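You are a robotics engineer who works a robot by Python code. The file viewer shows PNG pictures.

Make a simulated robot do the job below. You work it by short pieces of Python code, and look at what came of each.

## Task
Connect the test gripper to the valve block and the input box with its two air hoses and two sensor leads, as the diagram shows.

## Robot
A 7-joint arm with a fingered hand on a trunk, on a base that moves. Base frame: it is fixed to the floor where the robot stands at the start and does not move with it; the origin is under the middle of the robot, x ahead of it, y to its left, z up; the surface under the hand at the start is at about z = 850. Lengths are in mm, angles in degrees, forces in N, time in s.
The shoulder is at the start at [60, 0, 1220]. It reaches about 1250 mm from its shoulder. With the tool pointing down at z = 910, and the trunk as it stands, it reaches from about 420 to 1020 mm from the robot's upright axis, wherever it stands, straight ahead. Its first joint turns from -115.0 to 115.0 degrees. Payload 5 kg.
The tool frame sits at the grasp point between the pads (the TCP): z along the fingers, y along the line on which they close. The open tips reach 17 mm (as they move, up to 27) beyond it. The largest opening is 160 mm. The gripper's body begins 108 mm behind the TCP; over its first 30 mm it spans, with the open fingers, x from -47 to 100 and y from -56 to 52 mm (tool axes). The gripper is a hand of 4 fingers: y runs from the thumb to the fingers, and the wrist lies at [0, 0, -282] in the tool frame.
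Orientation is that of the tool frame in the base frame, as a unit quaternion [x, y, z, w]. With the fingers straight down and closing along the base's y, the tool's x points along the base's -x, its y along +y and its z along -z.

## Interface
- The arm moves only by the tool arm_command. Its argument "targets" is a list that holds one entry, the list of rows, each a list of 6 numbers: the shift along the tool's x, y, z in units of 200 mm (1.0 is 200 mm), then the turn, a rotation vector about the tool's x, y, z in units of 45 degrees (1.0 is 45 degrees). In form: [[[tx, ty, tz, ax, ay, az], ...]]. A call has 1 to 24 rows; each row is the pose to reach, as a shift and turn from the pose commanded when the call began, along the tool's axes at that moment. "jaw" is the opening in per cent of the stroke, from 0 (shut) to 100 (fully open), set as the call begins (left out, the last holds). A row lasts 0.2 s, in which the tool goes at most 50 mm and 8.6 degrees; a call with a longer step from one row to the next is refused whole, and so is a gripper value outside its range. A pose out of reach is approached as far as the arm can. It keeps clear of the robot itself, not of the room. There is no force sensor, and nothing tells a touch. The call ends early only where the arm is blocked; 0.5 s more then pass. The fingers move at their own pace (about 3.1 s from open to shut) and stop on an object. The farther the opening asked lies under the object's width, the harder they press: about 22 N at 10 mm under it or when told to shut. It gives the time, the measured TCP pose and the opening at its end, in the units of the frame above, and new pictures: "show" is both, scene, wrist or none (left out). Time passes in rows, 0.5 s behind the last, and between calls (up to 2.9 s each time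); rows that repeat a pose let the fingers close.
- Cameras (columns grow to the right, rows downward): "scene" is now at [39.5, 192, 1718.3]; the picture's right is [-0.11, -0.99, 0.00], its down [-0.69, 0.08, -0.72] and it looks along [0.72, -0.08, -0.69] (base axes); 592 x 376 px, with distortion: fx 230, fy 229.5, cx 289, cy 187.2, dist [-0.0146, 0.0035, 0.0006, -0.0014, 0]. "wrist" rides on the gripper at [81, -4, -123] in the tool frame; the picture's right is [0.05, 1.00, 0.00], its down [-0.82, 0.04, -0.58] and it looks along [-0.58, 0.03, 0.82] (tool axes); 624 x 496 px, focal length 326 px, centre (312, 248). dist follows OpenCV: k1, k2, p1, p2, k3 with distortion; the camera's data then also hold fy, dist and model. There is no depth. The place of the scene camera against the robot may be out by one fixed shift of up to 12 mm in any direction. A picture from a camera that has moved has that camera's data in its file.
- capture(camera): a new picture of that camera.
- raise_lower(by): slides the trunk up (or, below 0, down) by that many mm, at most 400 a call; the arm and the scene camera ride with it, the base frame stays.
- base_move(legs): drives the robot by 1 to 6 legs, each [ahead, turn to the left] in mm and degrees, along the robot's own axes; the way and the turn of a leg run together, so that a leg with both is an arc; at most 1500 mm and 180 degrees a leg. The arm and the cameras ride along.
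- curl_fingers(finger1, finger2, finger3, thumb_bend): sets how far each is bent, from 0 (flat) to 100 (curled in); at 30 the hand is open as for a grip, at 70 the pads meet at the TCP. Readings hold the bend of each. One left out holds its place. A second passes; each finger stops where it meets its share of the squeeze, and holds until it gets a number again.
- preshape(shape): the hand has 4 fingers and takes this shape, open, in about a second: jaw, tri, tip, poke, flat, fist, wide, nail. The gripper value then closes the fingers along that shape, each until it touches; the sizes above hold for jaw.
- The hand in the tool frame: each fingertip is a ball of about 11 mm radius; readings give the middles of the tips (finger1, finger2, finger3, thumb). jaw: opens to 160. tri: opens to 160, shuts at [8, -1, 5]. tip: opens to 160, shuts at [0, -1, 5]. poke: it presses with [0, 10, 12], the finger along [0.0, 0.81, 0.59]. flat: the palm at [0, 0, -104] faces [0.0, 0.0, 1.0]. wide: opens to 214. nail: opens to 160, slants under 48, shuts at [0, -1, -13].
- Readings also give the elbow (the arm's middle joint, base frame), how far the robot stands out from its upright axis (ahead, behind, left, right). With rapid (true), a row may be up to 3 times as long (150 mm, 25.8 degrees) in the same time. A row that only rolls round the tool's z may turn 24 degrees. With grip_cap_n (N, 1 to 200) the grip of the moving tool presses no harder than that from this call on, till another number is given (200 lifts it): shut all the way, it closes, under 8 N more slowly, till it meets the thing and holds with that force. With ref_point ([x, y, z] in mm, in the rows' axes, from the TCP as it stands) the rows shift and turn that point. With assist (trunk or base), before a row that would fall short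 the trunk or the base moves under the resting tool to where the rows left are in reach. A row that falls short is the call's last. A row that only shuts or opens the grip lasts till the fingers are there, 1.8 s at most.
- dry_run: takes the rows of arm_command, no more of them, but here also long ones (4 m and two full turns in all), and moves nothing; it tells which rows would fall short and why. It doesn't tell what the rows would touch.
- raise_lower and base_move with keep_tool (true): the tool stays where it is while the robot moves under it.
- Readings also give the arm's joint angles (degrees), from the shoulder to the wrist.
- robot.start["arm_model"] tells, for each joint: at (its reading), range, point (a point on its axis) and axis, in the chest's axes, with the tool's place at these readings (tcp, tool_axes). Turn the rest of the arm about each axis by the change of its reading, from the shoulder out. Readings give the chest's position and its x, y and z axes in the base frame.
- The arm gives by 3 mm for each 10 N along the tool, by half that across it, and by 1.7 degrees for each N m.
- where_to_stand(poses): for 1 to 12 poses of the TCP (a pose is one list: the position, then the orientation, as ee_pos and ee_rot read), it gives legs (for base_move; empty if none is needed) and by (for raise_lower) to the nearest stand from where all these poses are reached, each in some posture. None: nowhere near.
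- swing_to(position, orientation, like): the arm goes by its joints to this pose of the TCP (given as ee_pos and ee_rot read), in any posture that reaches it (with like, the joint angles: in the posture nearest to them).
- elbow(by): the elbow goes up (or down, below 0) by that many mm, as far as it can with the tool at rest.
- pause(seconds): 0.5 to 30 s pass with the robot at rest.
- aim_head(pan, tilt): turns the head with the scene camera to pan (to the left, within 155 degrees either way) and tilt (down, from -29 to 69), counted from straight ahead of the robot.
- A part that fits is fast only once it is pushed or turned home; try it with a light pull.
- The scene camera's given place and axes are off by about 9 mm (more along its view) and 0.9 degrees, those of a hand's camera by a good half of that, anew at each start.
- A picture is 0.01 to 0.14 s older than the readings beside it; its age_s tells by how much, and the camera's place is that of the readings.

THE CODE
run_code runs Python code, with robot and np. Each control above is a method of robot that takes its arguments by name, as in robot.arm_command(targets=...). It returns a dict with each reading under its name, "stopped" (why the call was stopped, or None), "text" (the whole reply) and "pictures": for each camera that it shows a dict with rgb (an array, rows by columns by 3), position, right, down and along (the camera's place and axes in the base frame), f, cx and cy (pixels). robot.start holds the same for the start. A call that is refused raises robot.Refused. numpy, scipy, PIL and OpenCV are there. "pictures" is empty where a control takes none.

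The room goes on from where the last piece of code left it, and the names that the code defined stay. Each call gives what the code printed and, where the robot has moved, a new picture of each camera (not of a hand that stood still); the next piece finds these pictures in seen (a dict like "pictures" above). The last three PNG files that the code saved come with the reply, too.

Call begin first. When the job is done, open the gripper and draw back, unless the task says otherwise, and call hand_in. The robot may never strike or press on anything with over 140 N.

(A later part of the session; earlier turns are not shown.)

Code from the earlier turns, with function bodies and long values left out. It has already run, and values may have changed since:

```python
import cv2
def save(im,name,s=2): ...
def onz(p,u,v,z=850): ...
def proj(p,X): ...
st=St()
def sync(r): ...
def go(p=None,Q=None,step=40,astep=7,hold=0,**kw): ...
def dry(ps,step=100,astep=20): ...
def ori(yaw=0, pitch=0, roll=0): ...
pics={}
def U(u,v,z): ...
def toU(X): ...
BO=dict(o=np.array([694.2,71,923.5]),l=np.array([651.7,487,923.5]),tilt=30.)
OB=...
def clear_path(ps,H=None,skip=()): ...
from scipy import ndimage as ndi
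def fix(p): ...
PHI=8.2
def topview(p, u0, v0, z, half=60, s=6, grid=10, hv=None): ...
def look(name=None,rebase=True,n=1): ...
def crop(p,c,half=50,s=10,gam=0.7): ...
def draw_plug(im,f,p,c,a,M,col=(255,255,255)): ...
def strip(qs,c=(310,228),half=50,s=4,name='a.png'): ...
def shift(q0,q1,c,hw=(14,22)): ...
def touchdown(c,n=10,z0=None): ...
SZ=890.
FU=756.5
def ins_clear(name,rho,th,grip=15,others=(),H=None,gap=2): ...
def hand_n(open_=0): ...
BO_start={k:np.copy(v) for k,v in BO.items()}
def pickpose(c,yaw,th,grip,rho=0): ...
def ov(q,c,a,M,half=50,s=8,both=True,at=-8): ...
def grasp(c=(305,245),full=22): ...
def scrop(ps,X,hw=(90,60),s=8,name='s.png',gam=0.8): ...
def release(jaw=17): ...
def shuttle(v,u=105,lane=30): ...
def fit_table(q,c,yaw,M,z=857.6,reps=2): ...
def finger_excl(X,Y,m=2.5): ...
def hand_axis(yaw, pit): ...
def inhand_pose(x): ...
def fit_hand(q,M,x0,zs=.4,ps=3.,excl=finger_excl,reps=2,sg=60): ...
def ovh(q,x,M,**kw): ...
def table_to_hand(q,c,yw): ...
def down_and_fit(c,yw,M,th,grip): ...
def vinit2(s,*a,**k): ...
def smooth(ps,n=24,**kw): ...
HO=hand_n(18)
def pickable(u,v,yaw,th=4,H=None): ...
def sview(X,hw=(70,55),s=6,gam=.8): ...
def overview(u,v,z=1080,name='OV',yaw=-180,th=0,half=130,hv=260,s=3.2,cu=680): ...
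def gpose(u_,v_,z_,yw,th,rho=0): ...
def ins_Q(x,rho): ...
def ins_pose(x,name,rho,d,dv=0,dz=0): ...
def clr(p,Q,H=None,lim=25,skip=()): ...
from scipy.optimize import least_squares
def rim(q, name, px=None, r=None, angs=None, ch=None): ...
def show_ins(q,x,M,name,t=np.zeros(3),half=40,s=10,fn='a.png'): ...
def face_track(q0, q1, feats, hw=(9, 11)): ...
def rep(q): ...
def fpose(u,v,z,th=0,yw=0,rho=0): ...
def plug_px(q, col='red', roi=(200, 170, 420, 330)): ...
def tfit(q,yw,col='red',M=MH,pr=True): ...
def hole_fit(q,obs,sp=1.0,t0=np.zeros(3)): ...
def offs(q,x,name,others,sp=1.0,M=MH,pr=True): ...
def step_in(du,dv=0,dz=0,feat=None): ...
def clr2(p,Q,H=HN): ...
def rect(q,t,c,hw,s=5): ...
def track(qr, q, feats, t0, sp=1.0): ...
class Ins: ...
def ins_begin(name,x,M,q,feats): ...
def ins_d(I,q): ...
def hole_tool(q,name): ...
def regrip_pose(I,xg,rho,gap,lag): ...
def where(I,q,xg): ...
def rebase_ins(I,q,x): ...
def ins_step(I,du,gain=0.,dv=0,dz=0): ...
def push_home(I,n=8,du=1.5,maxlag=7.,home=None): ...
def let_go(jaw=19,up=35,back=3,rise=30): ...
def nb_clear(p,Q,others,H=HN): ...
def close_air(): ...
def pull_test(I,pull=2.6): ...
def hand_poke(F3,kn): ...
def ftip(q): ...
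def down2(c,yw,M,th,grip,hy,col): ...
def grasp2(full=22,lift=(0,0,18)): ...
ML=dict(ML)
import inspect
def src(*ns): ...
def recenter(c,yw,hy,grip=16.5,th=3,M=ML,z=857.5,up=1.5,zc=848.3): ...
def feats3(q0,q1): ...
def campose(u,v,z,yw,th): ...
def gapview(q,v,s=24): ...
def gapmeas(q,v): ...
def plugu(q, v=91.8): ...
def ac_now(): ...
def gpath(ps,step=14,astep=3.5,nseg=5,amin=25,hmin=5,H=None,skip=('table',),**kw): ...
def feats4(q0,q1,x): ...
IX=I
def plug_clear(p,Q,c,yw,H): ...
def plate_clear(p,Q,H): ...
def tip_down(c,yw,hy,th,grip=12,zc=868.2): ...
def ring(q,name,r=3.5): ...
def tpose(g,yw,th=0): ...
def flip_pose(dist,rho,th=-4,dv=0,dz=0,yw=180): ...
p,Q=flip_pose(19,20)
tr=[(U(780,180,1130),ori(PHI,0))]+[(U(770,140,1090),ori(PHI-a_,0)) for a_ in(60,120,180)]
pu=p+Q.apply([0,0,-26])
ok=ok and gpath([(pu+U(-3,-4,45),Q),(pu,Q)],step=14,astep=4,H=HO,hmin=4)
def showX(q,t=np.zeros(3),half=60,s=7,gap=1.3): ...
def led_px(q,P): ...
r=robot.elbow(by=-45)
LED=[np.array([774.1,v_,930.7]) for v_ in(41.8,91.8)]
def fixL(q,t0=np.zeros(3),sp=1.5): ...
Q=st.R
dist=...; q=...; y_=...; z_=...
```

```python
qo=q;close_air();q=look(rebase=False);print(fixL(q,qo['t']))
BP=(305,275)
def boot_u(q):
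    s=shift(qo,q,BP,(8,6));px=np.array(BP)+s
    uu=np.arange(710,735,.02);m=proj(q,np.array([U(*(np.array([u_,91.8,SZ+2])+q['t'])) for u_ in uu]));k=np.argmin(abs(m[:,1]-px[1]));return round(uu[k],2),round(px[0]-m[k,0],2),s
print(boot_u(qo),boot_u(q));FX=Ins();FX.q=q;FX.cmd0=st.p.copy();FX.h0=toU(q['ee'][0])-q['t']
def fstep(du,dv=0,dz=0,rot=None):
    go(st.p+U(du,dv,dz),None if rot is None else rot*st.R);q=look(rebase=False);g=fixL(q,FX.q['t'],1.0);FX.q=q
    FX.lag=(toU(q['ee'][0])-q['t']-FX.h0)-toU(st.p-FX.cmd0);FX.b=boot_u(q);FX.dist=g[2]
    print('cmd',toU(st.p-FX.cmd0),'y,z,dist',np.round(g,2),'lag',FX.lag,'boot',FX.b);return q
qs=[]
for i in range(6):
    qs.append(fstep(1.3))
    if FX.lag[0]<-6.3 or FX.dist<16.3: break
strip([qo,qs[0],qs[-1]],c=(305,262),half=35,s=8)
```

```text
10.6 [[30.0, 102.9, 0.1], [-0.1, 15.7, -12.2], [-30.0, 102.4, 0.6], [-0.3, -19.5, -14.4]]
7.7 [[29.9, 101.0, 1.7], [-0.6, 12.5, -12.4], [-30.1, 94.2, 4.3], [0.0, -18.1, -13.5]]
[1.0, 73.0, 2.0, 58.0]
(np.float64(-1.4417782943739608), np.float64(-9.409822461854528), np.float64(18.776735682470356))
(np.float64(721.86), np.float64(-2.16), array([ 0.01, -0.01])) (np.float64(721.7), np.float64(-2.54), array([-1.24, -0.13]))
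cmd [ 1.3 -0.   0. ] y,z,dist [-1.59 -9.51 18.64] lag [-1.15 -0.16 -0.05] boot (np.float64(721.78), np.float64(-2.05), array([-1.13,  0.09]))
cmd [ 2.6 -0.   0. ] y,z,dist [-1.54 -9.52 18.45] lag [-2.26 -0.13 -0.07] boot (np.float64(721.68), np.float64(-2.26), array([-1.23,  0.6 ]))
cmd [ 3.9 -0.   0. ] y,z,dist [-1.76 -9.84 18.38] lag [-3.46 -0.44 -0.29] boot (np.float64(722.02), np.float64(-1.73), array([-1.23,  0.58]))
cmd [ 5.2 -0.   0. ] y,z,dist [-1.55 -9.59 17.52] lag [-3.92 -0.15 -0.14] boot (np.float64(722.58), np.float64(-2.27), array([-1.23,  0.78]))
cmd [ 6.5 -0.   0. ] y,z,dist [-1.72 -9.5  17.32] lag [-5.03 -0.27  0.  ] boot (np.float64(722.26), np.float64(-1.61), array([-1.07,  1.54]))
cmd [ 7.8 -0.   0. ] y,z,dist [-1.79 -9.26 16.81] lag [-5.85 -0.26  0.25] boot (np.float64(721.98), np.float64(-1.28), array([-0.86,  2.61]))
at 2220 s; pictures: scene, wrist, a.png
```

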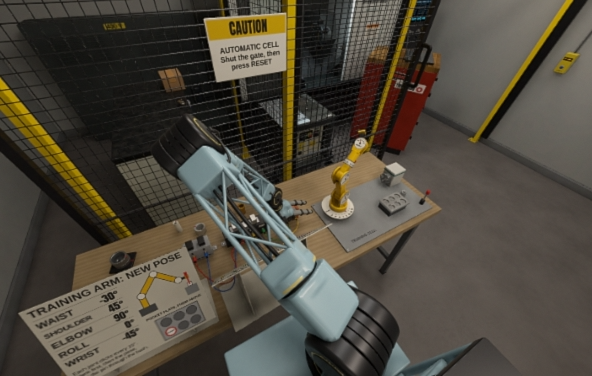

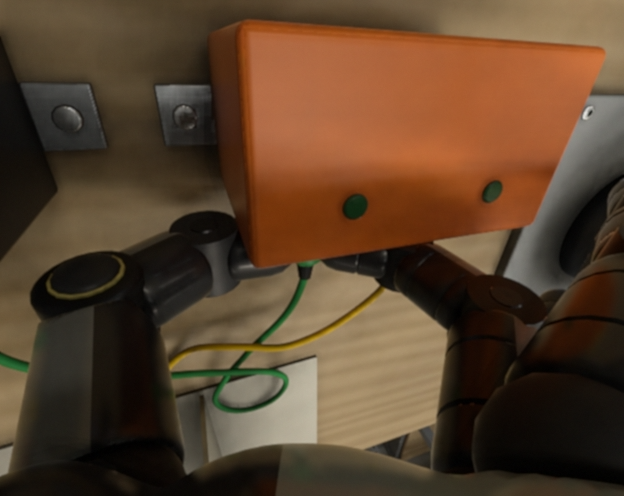

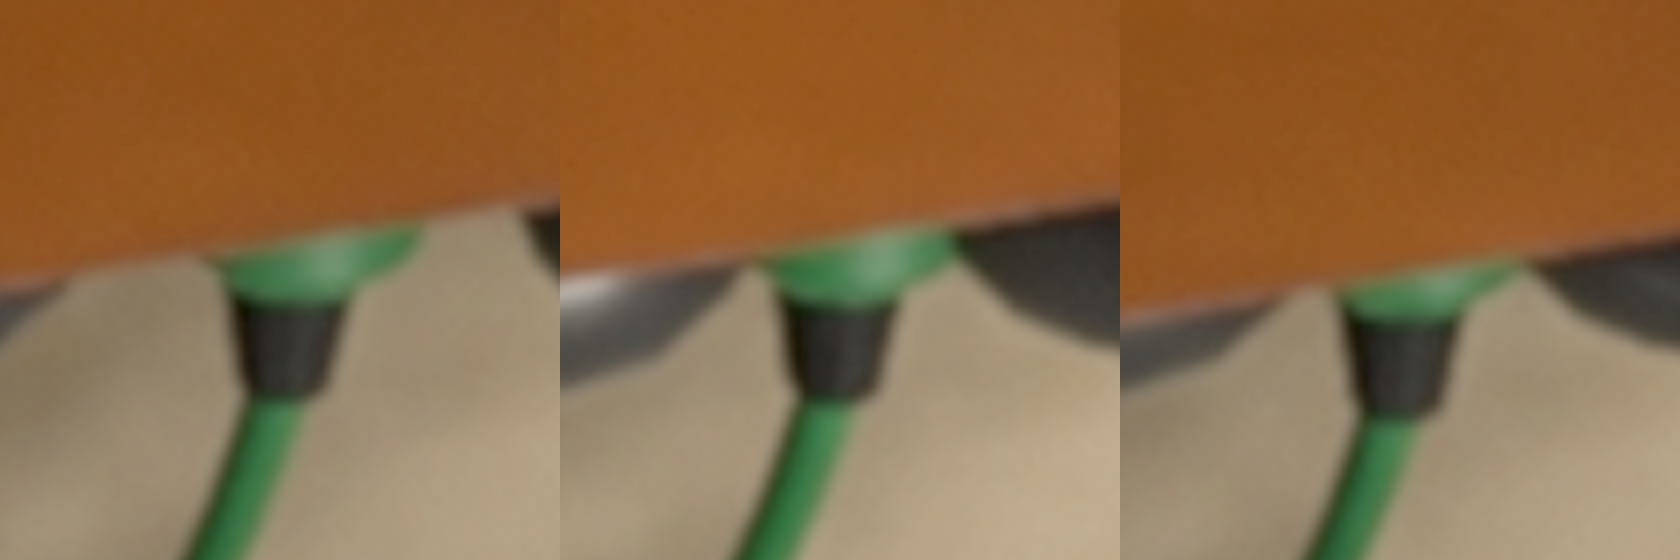

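```python
fstep(-3);fstep(FX.lag[0]);
r=release(13);q=look(rebase=False);print(fixL(q,FX.q['t']),boot_u(q));FX.q=q
Q=st.R;p1=st.p+U(-1.5,0,0);p2=p1+Q.apply([0,0,-26])
ok=gpath([(p1,Q),(p2,Q)],step=6,H=HO,hmin=0)
Qv=ori(PHI+180,-10);pv=U(753,66,1110)-Qv.apply([81,-4,-123]);print(toU(pv),clr(pv,Qv,HO,lim=40))
ok=ok and gpath([(p2+U(-3,-4,50),Q),(pv,Qv)],step=14,astep=4,H=HO,hmin=4)
qb=look('XY_done2');print(gapmeas(qb,91.8),gapmeas(qb,41.8))
save((255*(np.hstack([gapview(qb,91.8,22),gapview(qb,41.8,22)])/255.)**.6).astype(np.uint8),'a.png',1)
```

```text
cmd [ 4.8 -0.   0. ] y,z,dist [-1.8  -9.43 17.15] lag [-3.19 -0.39  0.13] boot (np.float64(721.92), np.float64(-1.03), array([-0.6,  2.3]))
cmd [ 1.61 -0.    0.  ] y,z,dist [-1.84 -9.53 17.61] lag [-0.45 -0.46  0.05] boot (np.float64(722.44), np.float64(-0.87), array([-0.47,  0.72]))
(np.float64(-1.511989532486671), np.float64(-10.611936092713776), np.float64(17.324623769141468)) (np.float64(722.28), np.float64(-0.9), array([0.06, 3.05]))
ok hand (6.4, 'box') arm 145 (array([ 579.,  431., 1542.]), [(153, 'board')], [-26.1, 60.4, -39.5, 116.2, 61.0, 15.2, 34.5])
[694.59  62.   974.8 ] {}
ok hand (9.2, 'box') arm 131 (array([ 520.,  210., 1673.]), [(132, 'board')], [4.9, 41.5, -19.6, 124.0, 68.4, 17.2, 5.1])
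(np.float64(757.98), np.float64(748.59), np.float64(9.4), array([ 752. ,   63.6, 1112.3])) (np.float64(758.1), np.float64(748.62), np.float64(9.49), array([ 752. ,   63.6, 1112.3]))
at 2231 s; pictures: scene, wrist, a.png
```

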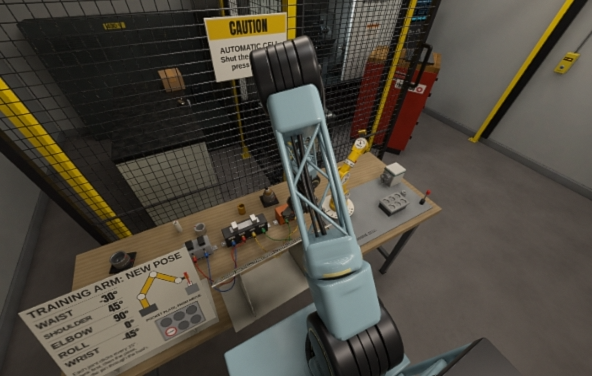

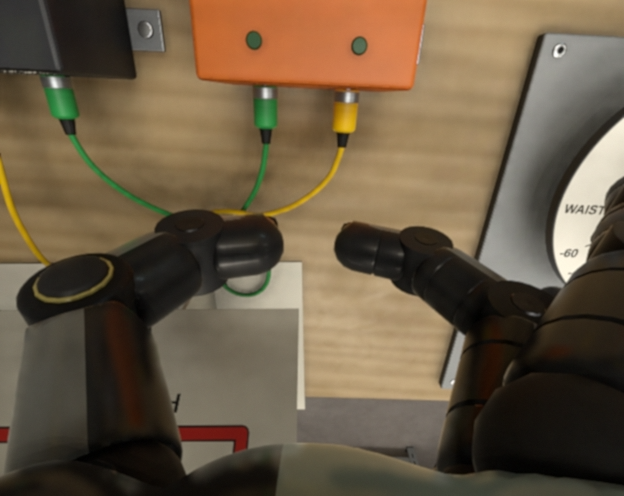

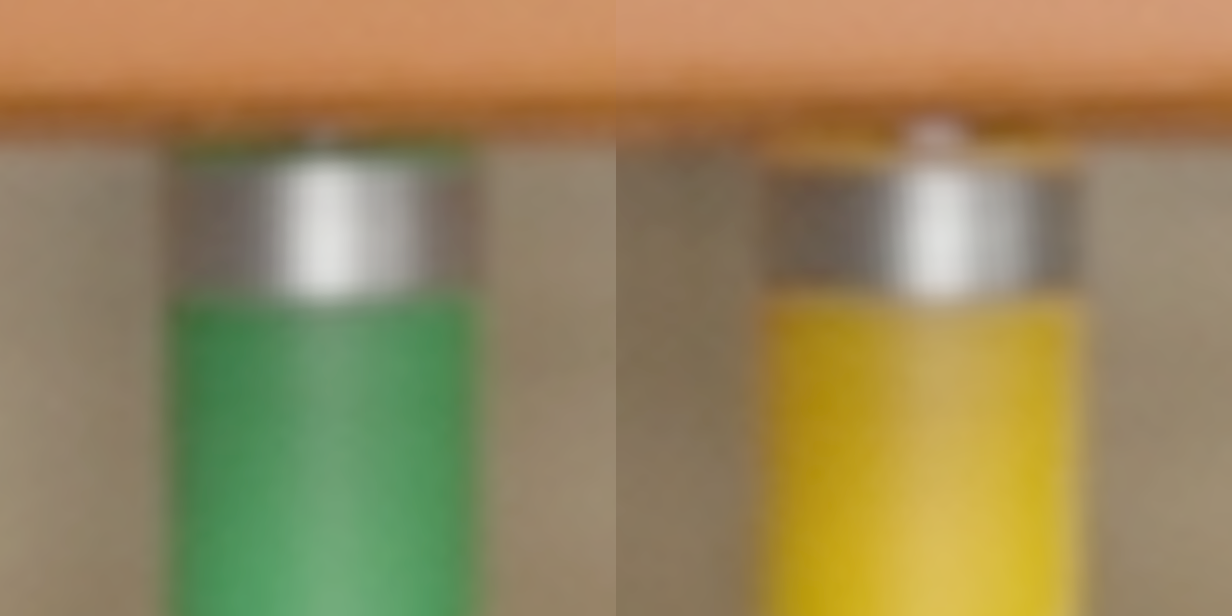

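```python
ok=gpath([(U(720,150,1080),ori(PHI+180,0)),(U(700,400,1090),ori(PHI+180,-8))],step=30,H=HO,hmin=8);qL=look('loopsL')
save(topview(qL,640,400,853,140,3.2,grid=50,hv=230),'a.png',1)
print(BO,BO_start);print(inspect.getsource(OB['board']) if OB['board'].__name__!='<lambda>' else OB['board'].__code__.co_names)
```

```text
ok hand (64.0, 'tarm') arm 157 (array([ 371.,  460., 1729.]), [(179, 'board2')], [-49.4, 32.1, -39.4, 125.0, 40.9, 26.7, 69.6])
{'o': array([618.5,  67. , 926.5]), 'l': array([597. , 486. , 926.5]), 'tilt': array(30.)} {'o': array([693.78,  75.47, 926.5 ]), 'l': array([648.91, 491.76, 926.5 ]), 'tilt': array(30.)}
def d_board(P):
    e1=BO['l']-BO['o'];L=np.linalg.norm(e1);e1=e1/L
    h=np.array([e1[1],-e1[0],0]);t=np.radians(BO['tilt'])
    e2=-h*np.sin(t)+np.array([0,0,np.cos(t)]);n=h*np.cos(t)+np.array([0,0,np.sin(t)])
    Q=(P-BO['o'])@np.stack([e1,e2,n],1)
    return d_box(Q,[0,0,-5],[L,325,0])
at 2236 s; pictures: scene, wrist, a.png
```

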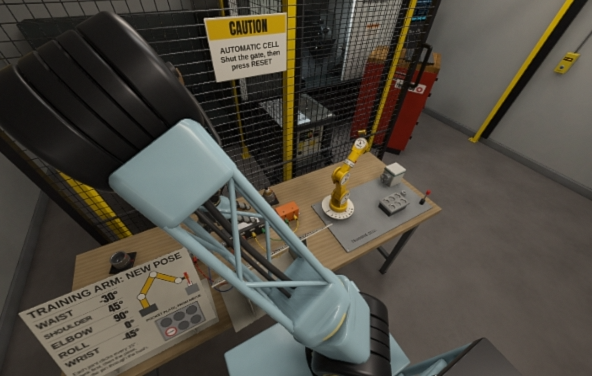

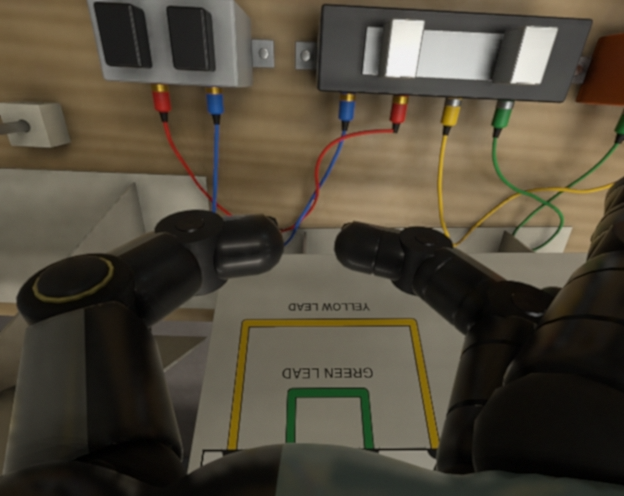

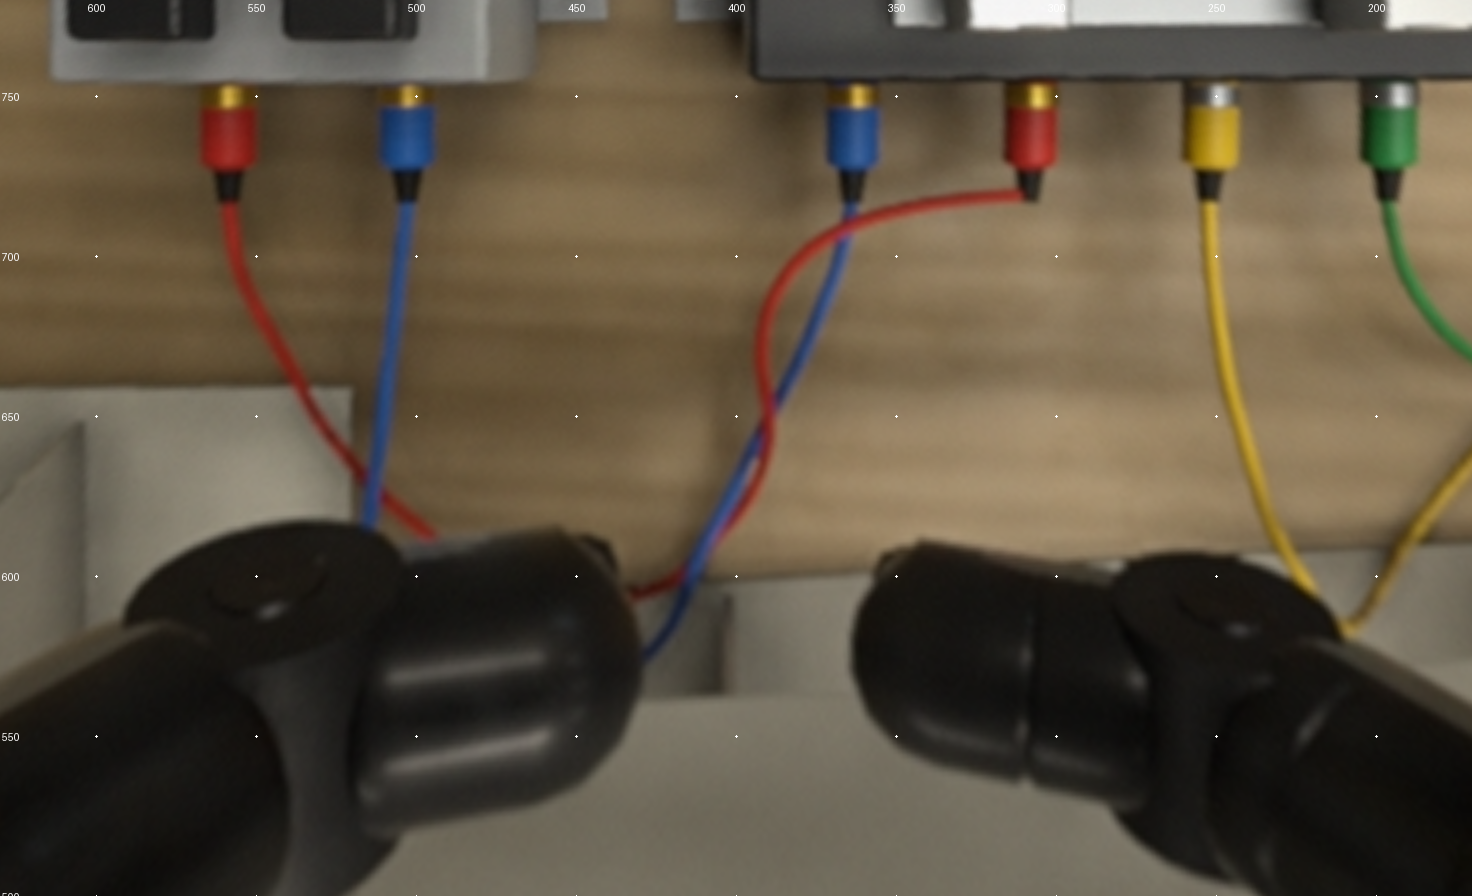

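```python
robot.preshape(shape='wide')
Qv=ori(PHI+180,15);pv=U(860,280,1290)-Qv.apply([81,-4,-123])
HW=np.vstack([HO,[[0,125,-10,15],[0,-125,-10,15],[0,-90,-60,18]]])
ok=gpath([(U(740,330,1130),ori(PHI+180,0)),(pv,Qv)],step=30,H=HW,hmin=10);q=look('diag2')
save(np.ascontiguousarray(q['rgb'][::-1,::-1]),'a.png',2.2)
```

```text
ok hand (64.4, 'board2') arm 209 (array([ 450.,  422., 1701.]), [(221, 'board')], [-35.1, 37.9, -45.9, 101.7, 26.5, 68.5, 68.1])
at 2240 s; pictures: scene, wrist, a.png
```

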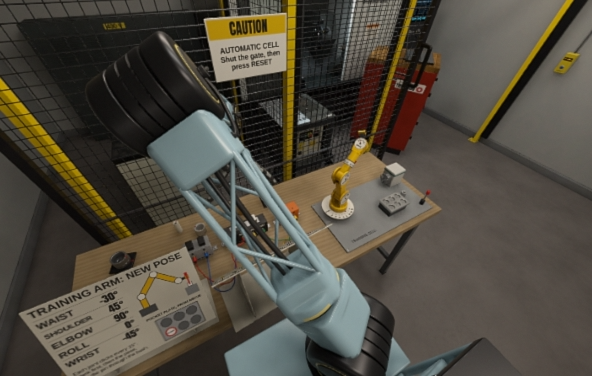

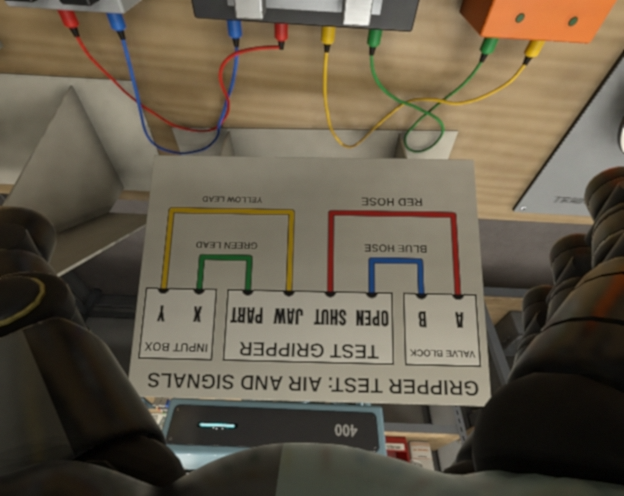

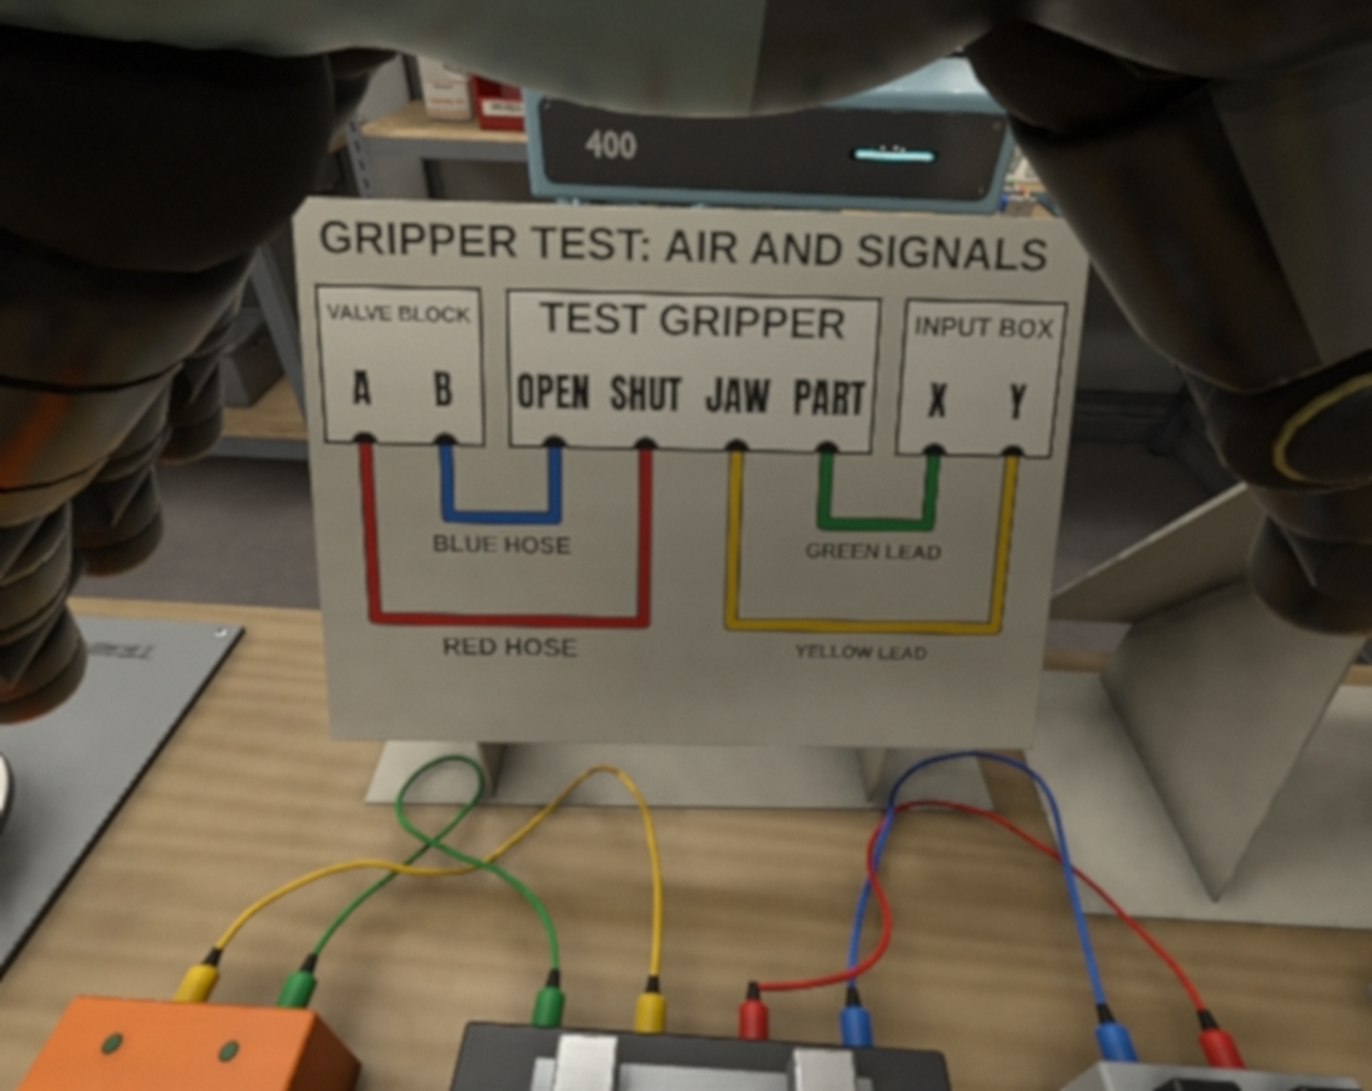

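```python
tr=[(U(780,280,1350),ori(PHI+180,0))]+[(U(760,280,1400),ori(PHI-a_,0)) for a_ in(120,60,0)]
ok=gpath(tr,step=40,astep=8,H=HW,hmin=10,nseg=12)
r=robot.aim_head(pan=-15,tilt=62);s1=r['pictures']['scene']
r=robot.aim_head(pan=150,tilt=45);s2=r['pictures']['scene']
r=robot.aim_head(pan=-150,tilt=45);s3=r['pictures']['scene']
save(s1['rgb'],'a.png',2.5);save(np.hstack([s2['rgb'],s3['rgb']]),'b.png',1.6);print(r['text'][-500:])
```

```text
ok hand (163.0, 'board2') arm 220 (array([ 315.,  297., 1799.]), [(270, 'board')], [-21.6, 13.6, -22.8, 97.7, 5.2, 69.7, -92.9])
: [8.0, 8.0, 7.0, 0.0]
fingertips: [[30.6, 118.7, -12.3], [-0.7, 118.6, -12.2], [-30.5, 118.8, -12.4], [0.0, -119.5, -16.4]]
joint angles: [-21.6, 13.7, -22.8, 97.6, 5.3, 69.8, -92.8]
elbow: [267.3, 340.0, 1797.4]
trunk travel left (down, up): [-679.0, 311.0]
robot x, y, heading: [66.1, 266.9, 7.8]
stands out: [710.0, 317.0, 350.0, 350.0]
chest position: [62.7, 268.7, 1323.1]
chest axes: [[0.9902, 0.1399, -0.0001], [-0.1399, 0.9902, -0.0001], [0.0001, 0.0001, 1.0]]
head pan, tilt: [-149.9, 45.1]
at 2256 s; pictures: scene, wrist, a.png, b.png
```

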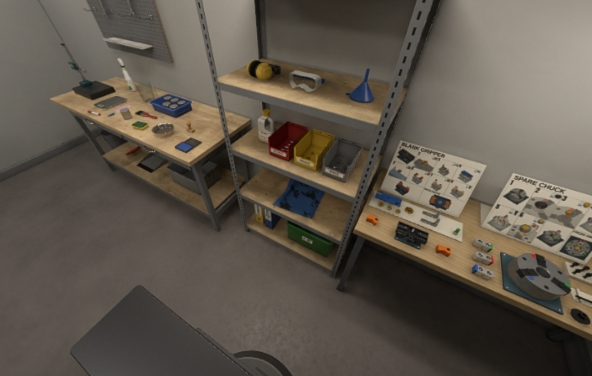

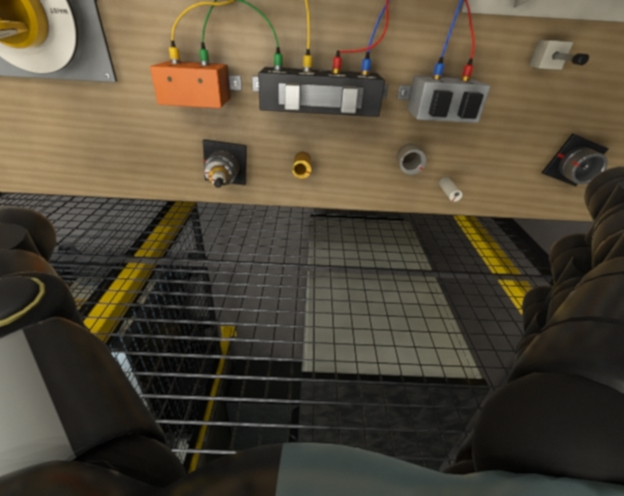

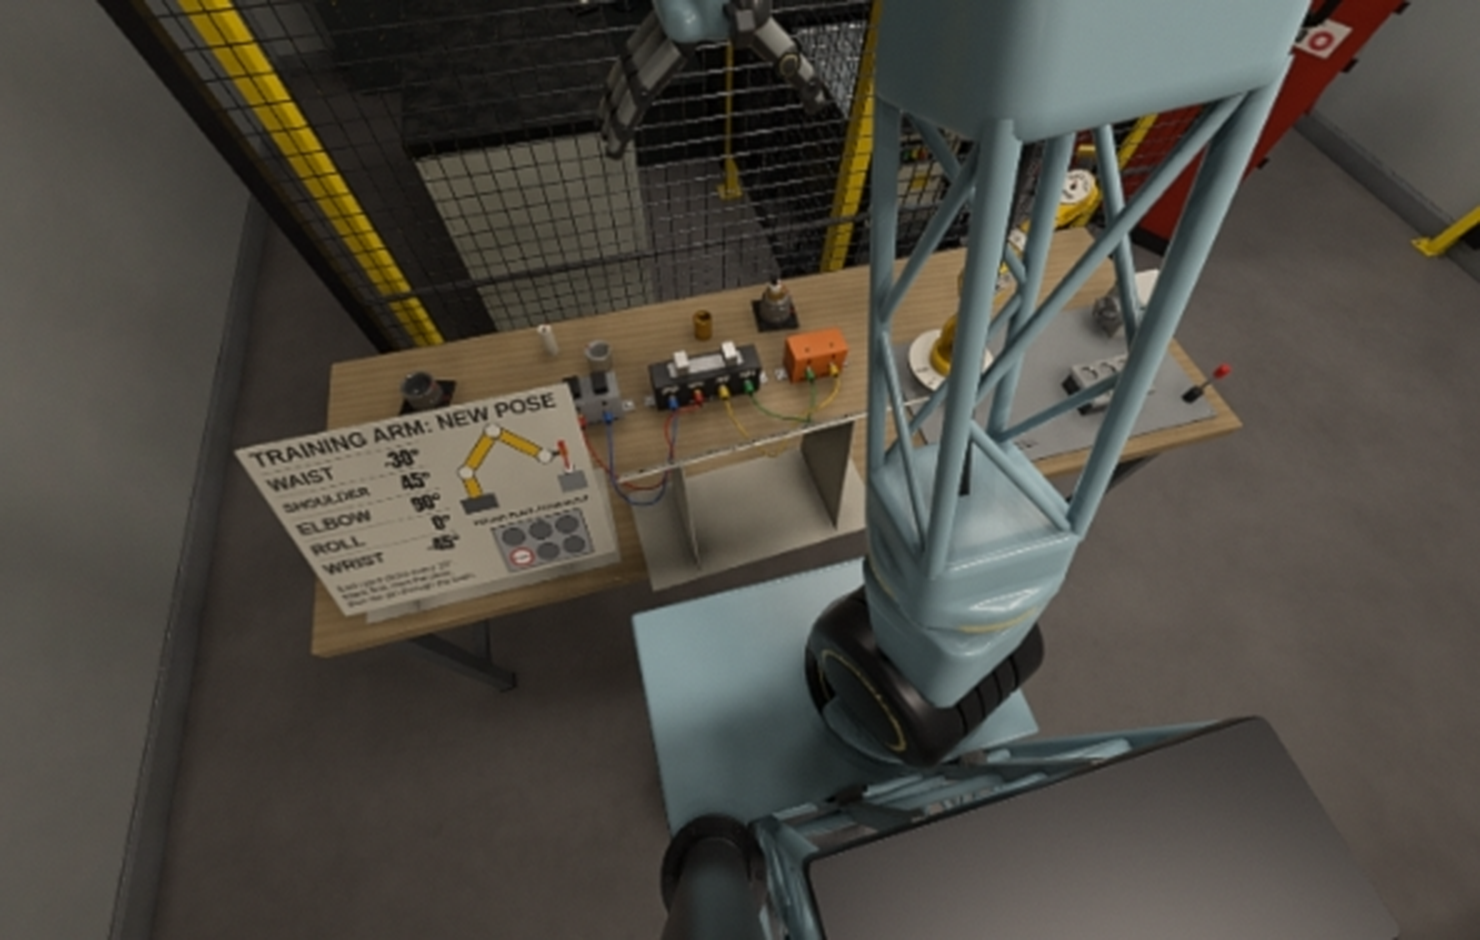

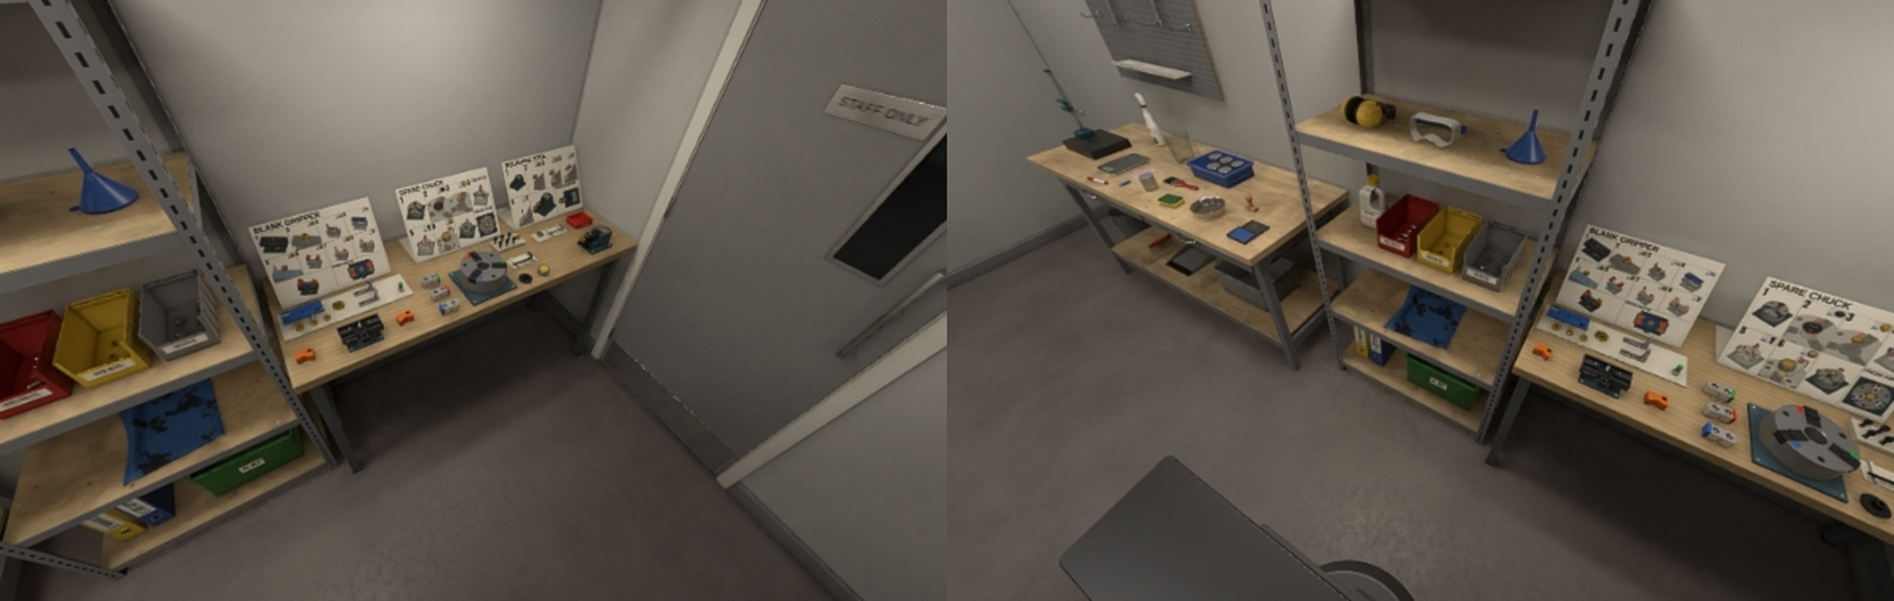

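```python
print(toU(onz(fix(s3),335,275,0)),toU(onz(fix(s2),222,293,0)))
robot.aim_head(pan=-10,tilt=50)
r=robot.base_move(legs=[[-330,0]]);sync(r);print(r['stopped'],toU(list(r['robot x, y, heading'][:2])+[0]),toU(st.p))
robot.preshape(shape='jaw');robot.curl_fingers(finger1=100,finger3=100,finger2=35,thumb_bend=35);r=robot.pause(seconds=3);print(r['bend'],r['fingertips'])
tr=[(U(370,276,1330),ori(PHI,15)),(U(380,276,1000),ori(PHI,25))]
print(clear_path(tr,HW),dry(tr)[:200])
```

```text
[-931.07  330.41   -0.  ] [-878.32  401.53    0.  ]
None [-225.66  257.62    0.  ] [ 432.34  281.31 1398.5 ]
[62.0, 35.0, 62.0, 35.0] [[29.8, 22.8, 11.5], [0.3, 81.3, 5.3], [-29.5, 23.1, 11.9], [-0.7, -89.4, 4.6]]
(25.9, 'board') every row is in reach
fingertips at the last pose, as now bent (base frame): [[310.0, 345.0, 978.0], [326.0, 406.0, 996.0], [364.0, 353.0, 1003.0], [350.0, 237.0, 998.0]]
at 2266 s; pictures: scene, wrist
```

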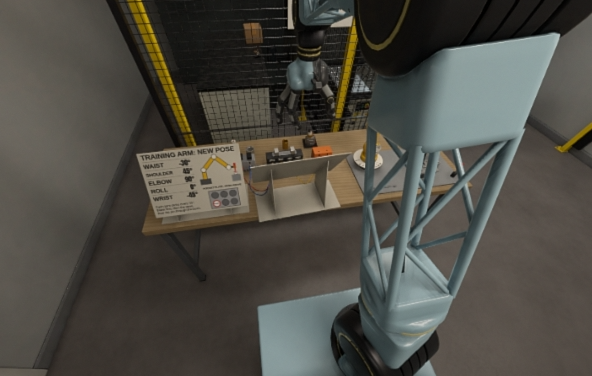

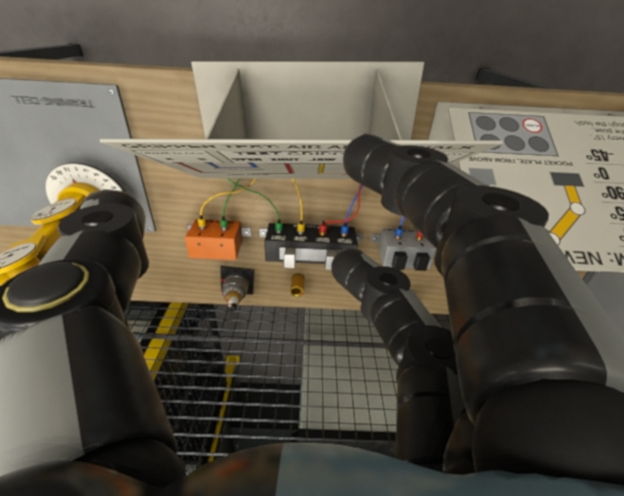

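```python
r=robot.pause(seconds=4);print(r['bend'],r['fingertips'])
q=look('foot0');c0=[toU(onz(q,*px,853)) for px in((192,62),(424,63))];print(c0)
def rigid(P):
    a0,a1=BO['o'][:2],BO['l'][:2];b0,b1=BO_start['o'][:2],BO_start['l'][:2]
    an=np.arctan2(*(b1-b0)[::-1])-np.arctan2(*(a1-a0)[::-1]);M_=np.array([[np.cos(an),-np.sin(an)],[np.sin(an),np.cos(an)]])
    return M_@(np.array(P[:2])-(a0+a1)/2)+(b0+b1)/2,np.degrees(an)
print([rigid(c_) for c_ in c0])
save(np.hstack([topview(pics[k],540,280,853,180,2.2,grid=50,hv=220+0) for k in('foot0',)]),'a.png',1.3)
print([k for k in pics][:12],robot.start['pictures'].keys())
s0=fix(robot.start['pictures']['scene']);save(topview(s0,600,280,853,250,2,grid=50,hv=330),'b.png',1)
```

```text
[84.0, 35.0, 83.0, 34.0] [[30.0, -19.4, -12.7], [0.3, 81.3, 5.3], [-30.1, -19.6, -12.5], [-0.7, -89.4, 4.6]]
[array([426.02,  58.35, 853.  ]), array([405.68, 476.78, 853.  ])]
[(array([502.13,  55.62]), np.float64(3.214970307170973)), (array([458.36, 472.25]), np.float64(3.214970307170973))]
['W0', 'W1', 'S0', 'S1', 'W2', 'W3', 'W4', 'W5a', 'W5', 'G1', 'G2', 'G3'] dict_keys(['scene', 'wrist'])
at 2271 s; pictures: scene, wrist, a.png, b.png
```

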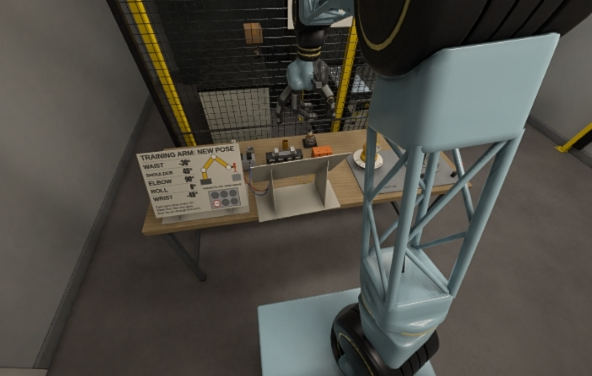

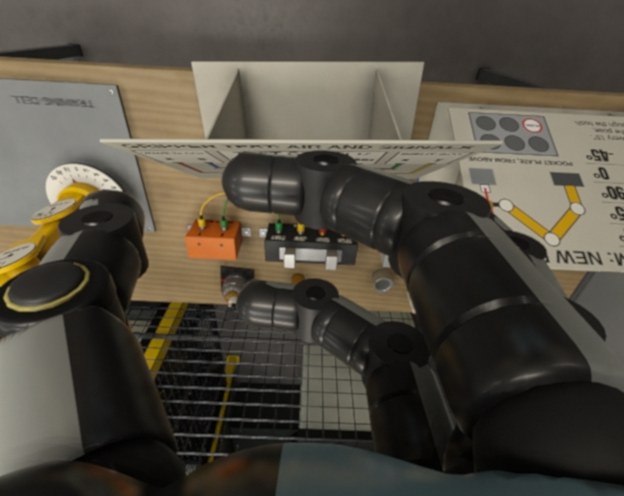

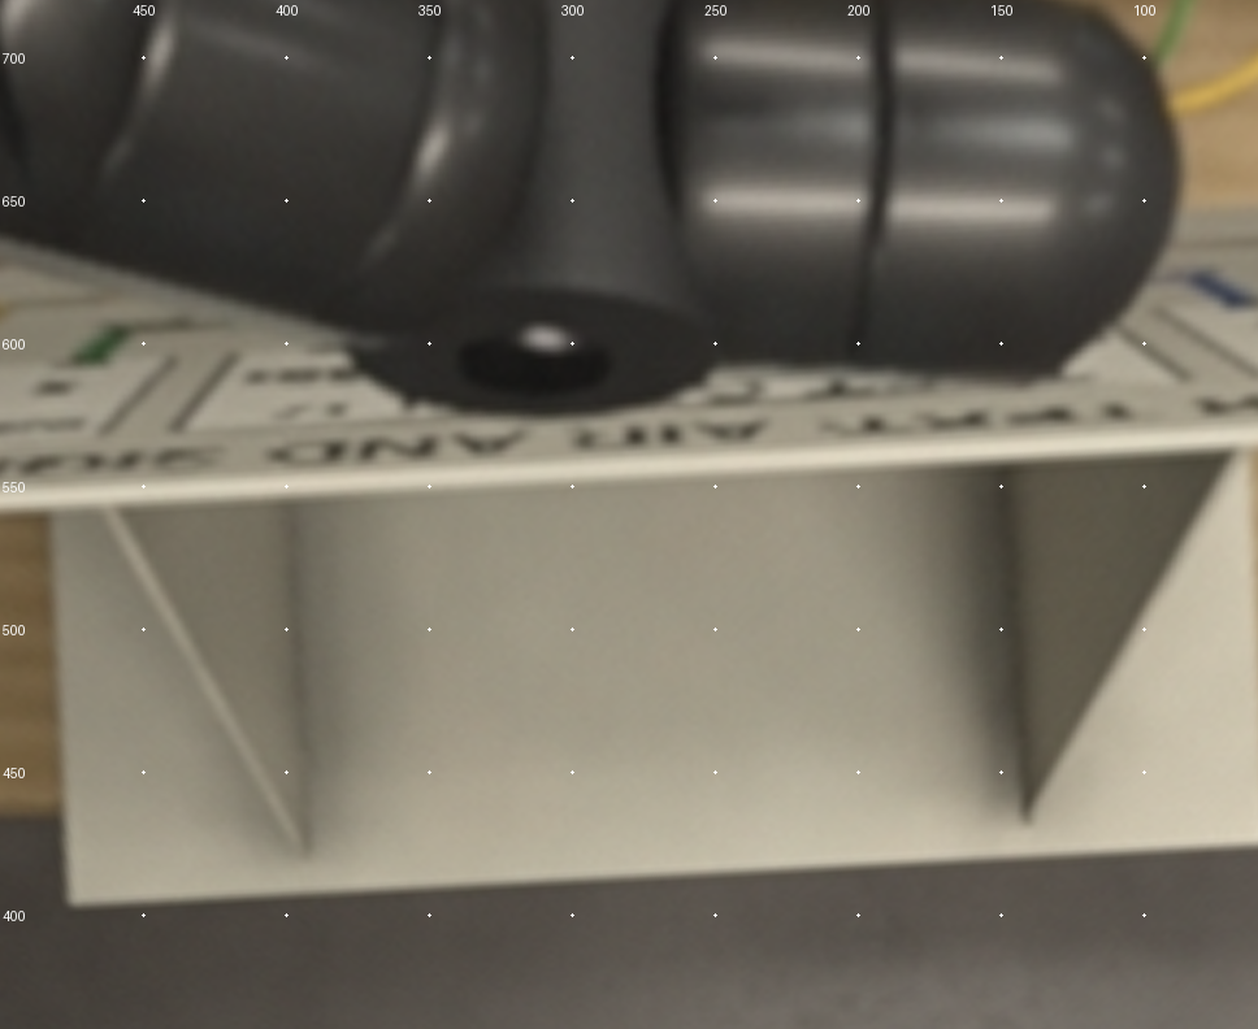

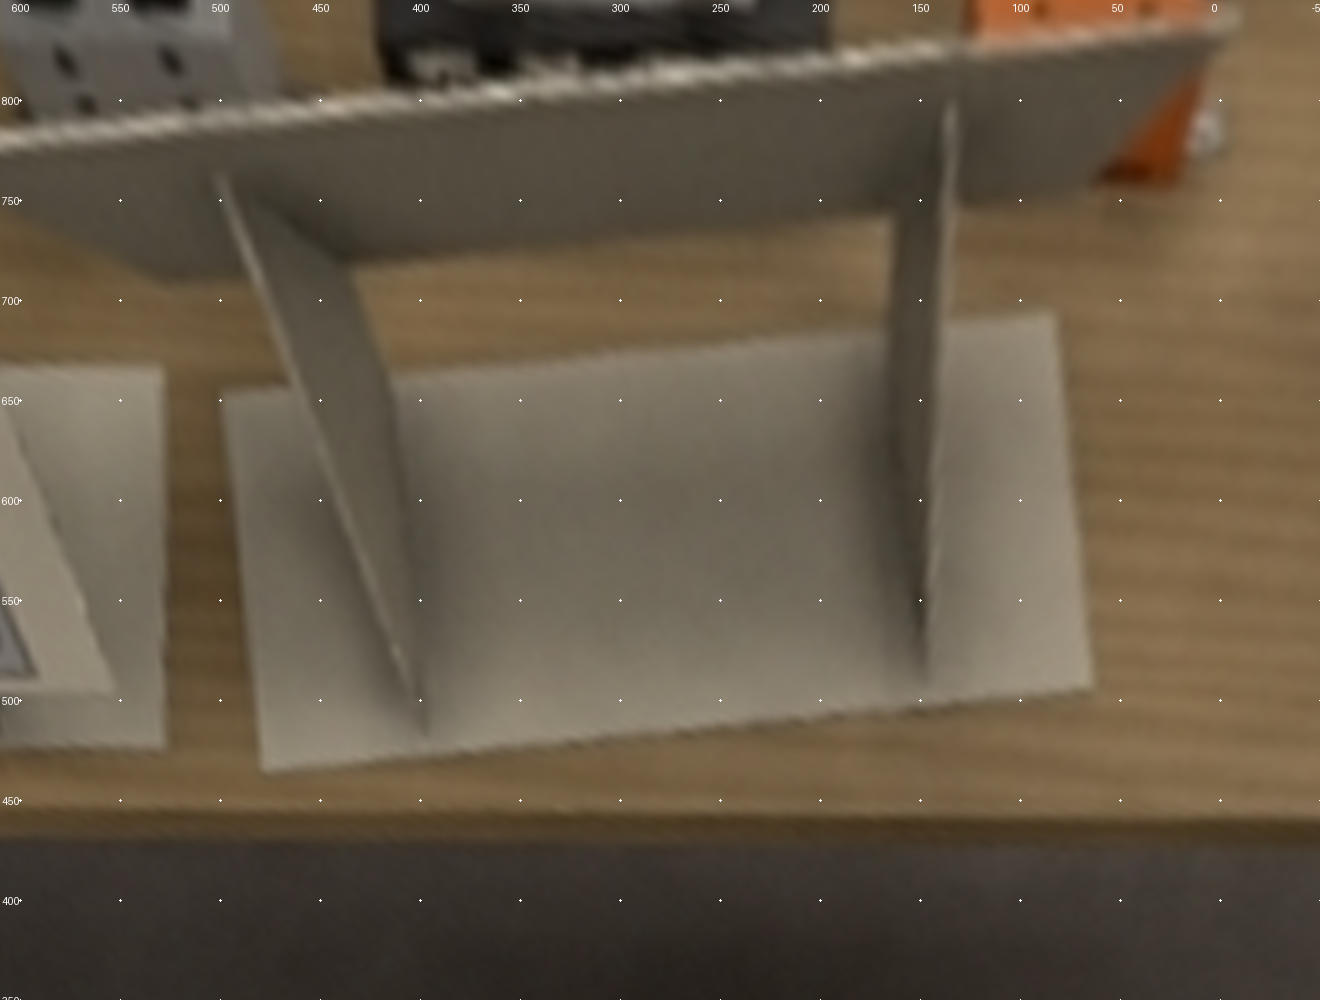

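```python
r=robot.pause(seconds=4);print(r['bend'],r['fingertips']);tp=np.array(r['fingertips']);TM=(tp[1]+tp[3])/2
def ppose(u,v,z,hd,th=20):
    Q=ori(PHI+hd,th);return U(u,v,z)-Q.apply(TM),Q
tr=[(U(350,270,1330),ori(PHI,15)),ppose(365,266,1000,2.8),ppose(392,266.5,880,2.8)]
ok=gpath(tr,step=35,astep=6,H=HW,hmin=15,nseg=8);q=look('foot1',rebase=False)
print([toU(q['ee'][1].apply(t_)+q['ee'][0]).round(1) for t_ in q['tips']])
save(topview(q,440,267,853,70,4,grid=20,hv=230),'a.png',1)
```

```text
[95.0, 35.0, 95.0, 34.0] [[30.1, -26.7, -39.7], [0.3, 81.3, 5.3], [-29.6, -25.8, -39.8], [-0.7, -89.4, 4.6]]
ok hand (46.4, 'board') arm 100 (array([ 243.,  202., 1605.]), [(99, 'board')], [8.8, 51.1, 10.9, 129.0, 18.3, -20.7, -114.7])
[array([342.8, 243.9, 922.4]), array([384.9, 352.8, 878.9]), array([398.7, 247.6, 943.5]), array([392.2, 193.7, 881.3])]
at 2280 s; pictures: scene, wrist, a.png
```

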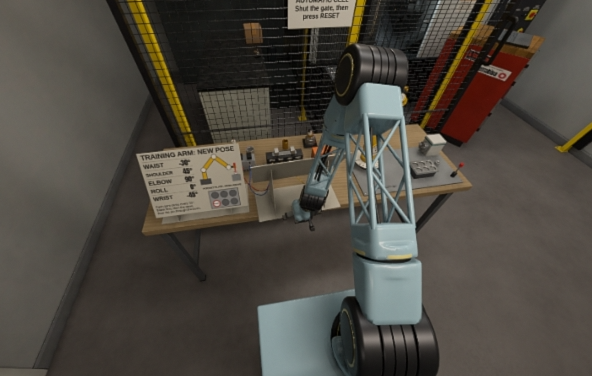

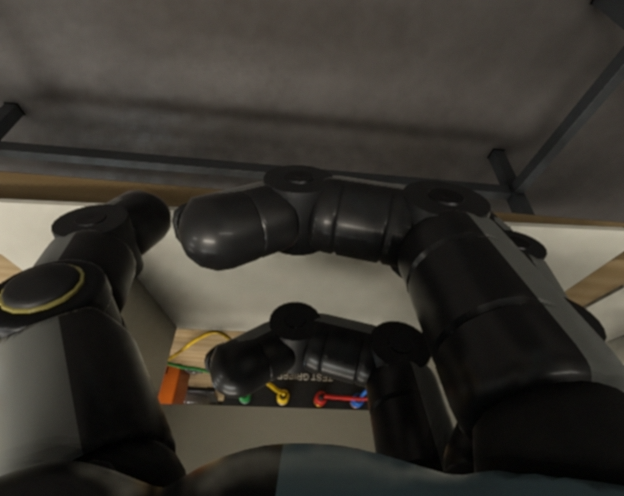

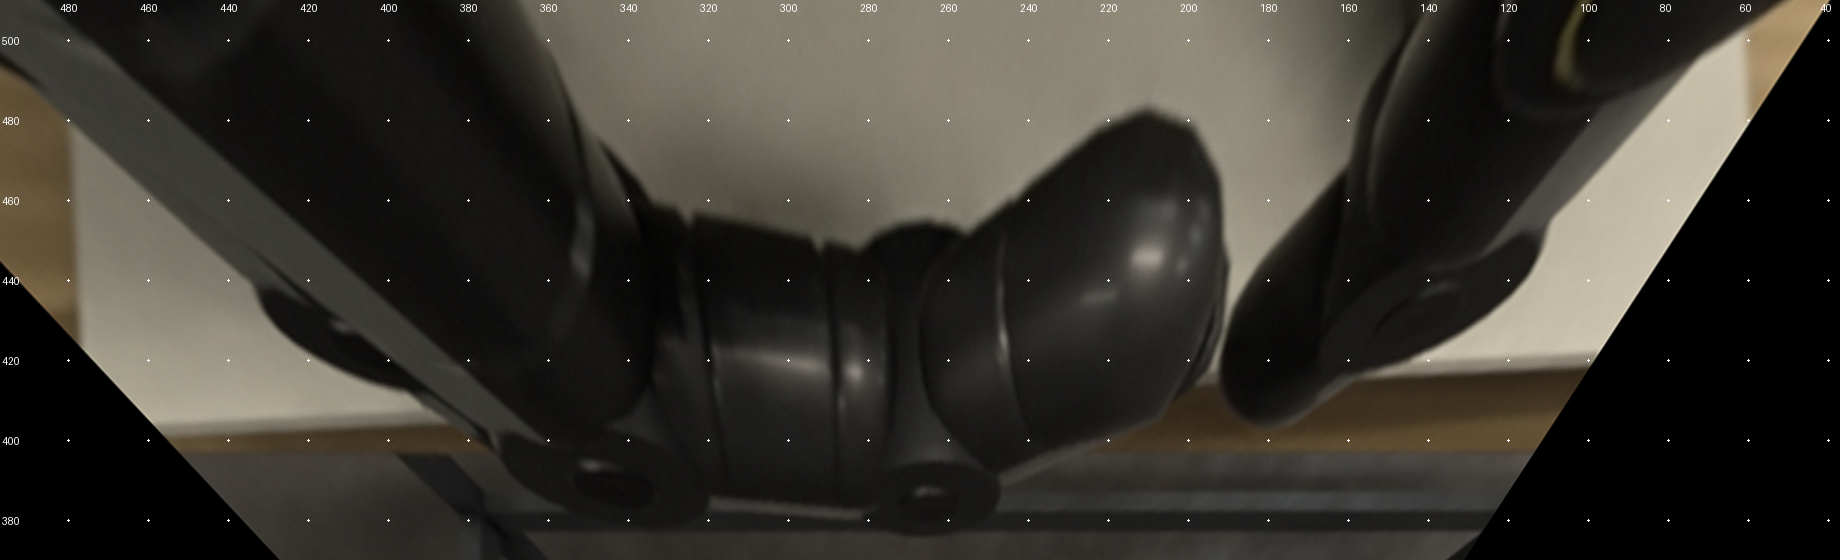

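```python
def tipsU(q): return [toU(q['ee'][1].apply(q['tips'][k])+q['ee'][0]).round(1) for k in(1,3)]
go(st.p+[0,0,-20],step=5);q=look(rebase=False);print(tipsU(q))
go(st.p+U(22,0,0),step=3);q1=look(rebase=False);print(tipsU(q1))
go(st.p+U(6,0,2),step=2);go(st.p+U(16,0,0),ori(PHI+4,20),step=3);q2=look(rebase=False);print(tipsU(q2),toU(q2['ee'][0]-st.p))
save(np.vstack([topview(q_,450,267,853,60,3.6,grid=20,hv=250) for q_ in(q,q1,q2)]),'a.png',1)
```

```text
[array([386.8, 351.4, 860.4]), array([394.1, 192.3, 863. ])]
[array([409.2, 350.6, 858. ]), array([416.2, 196.9, 860.4])]
[array([429.5, 352.4, 863.9]), array([439.8, 194.1, 867.1])] [-1.41  0.05  3.2 ]
at 2289 s; pictures: scene, wrist, a.png
```

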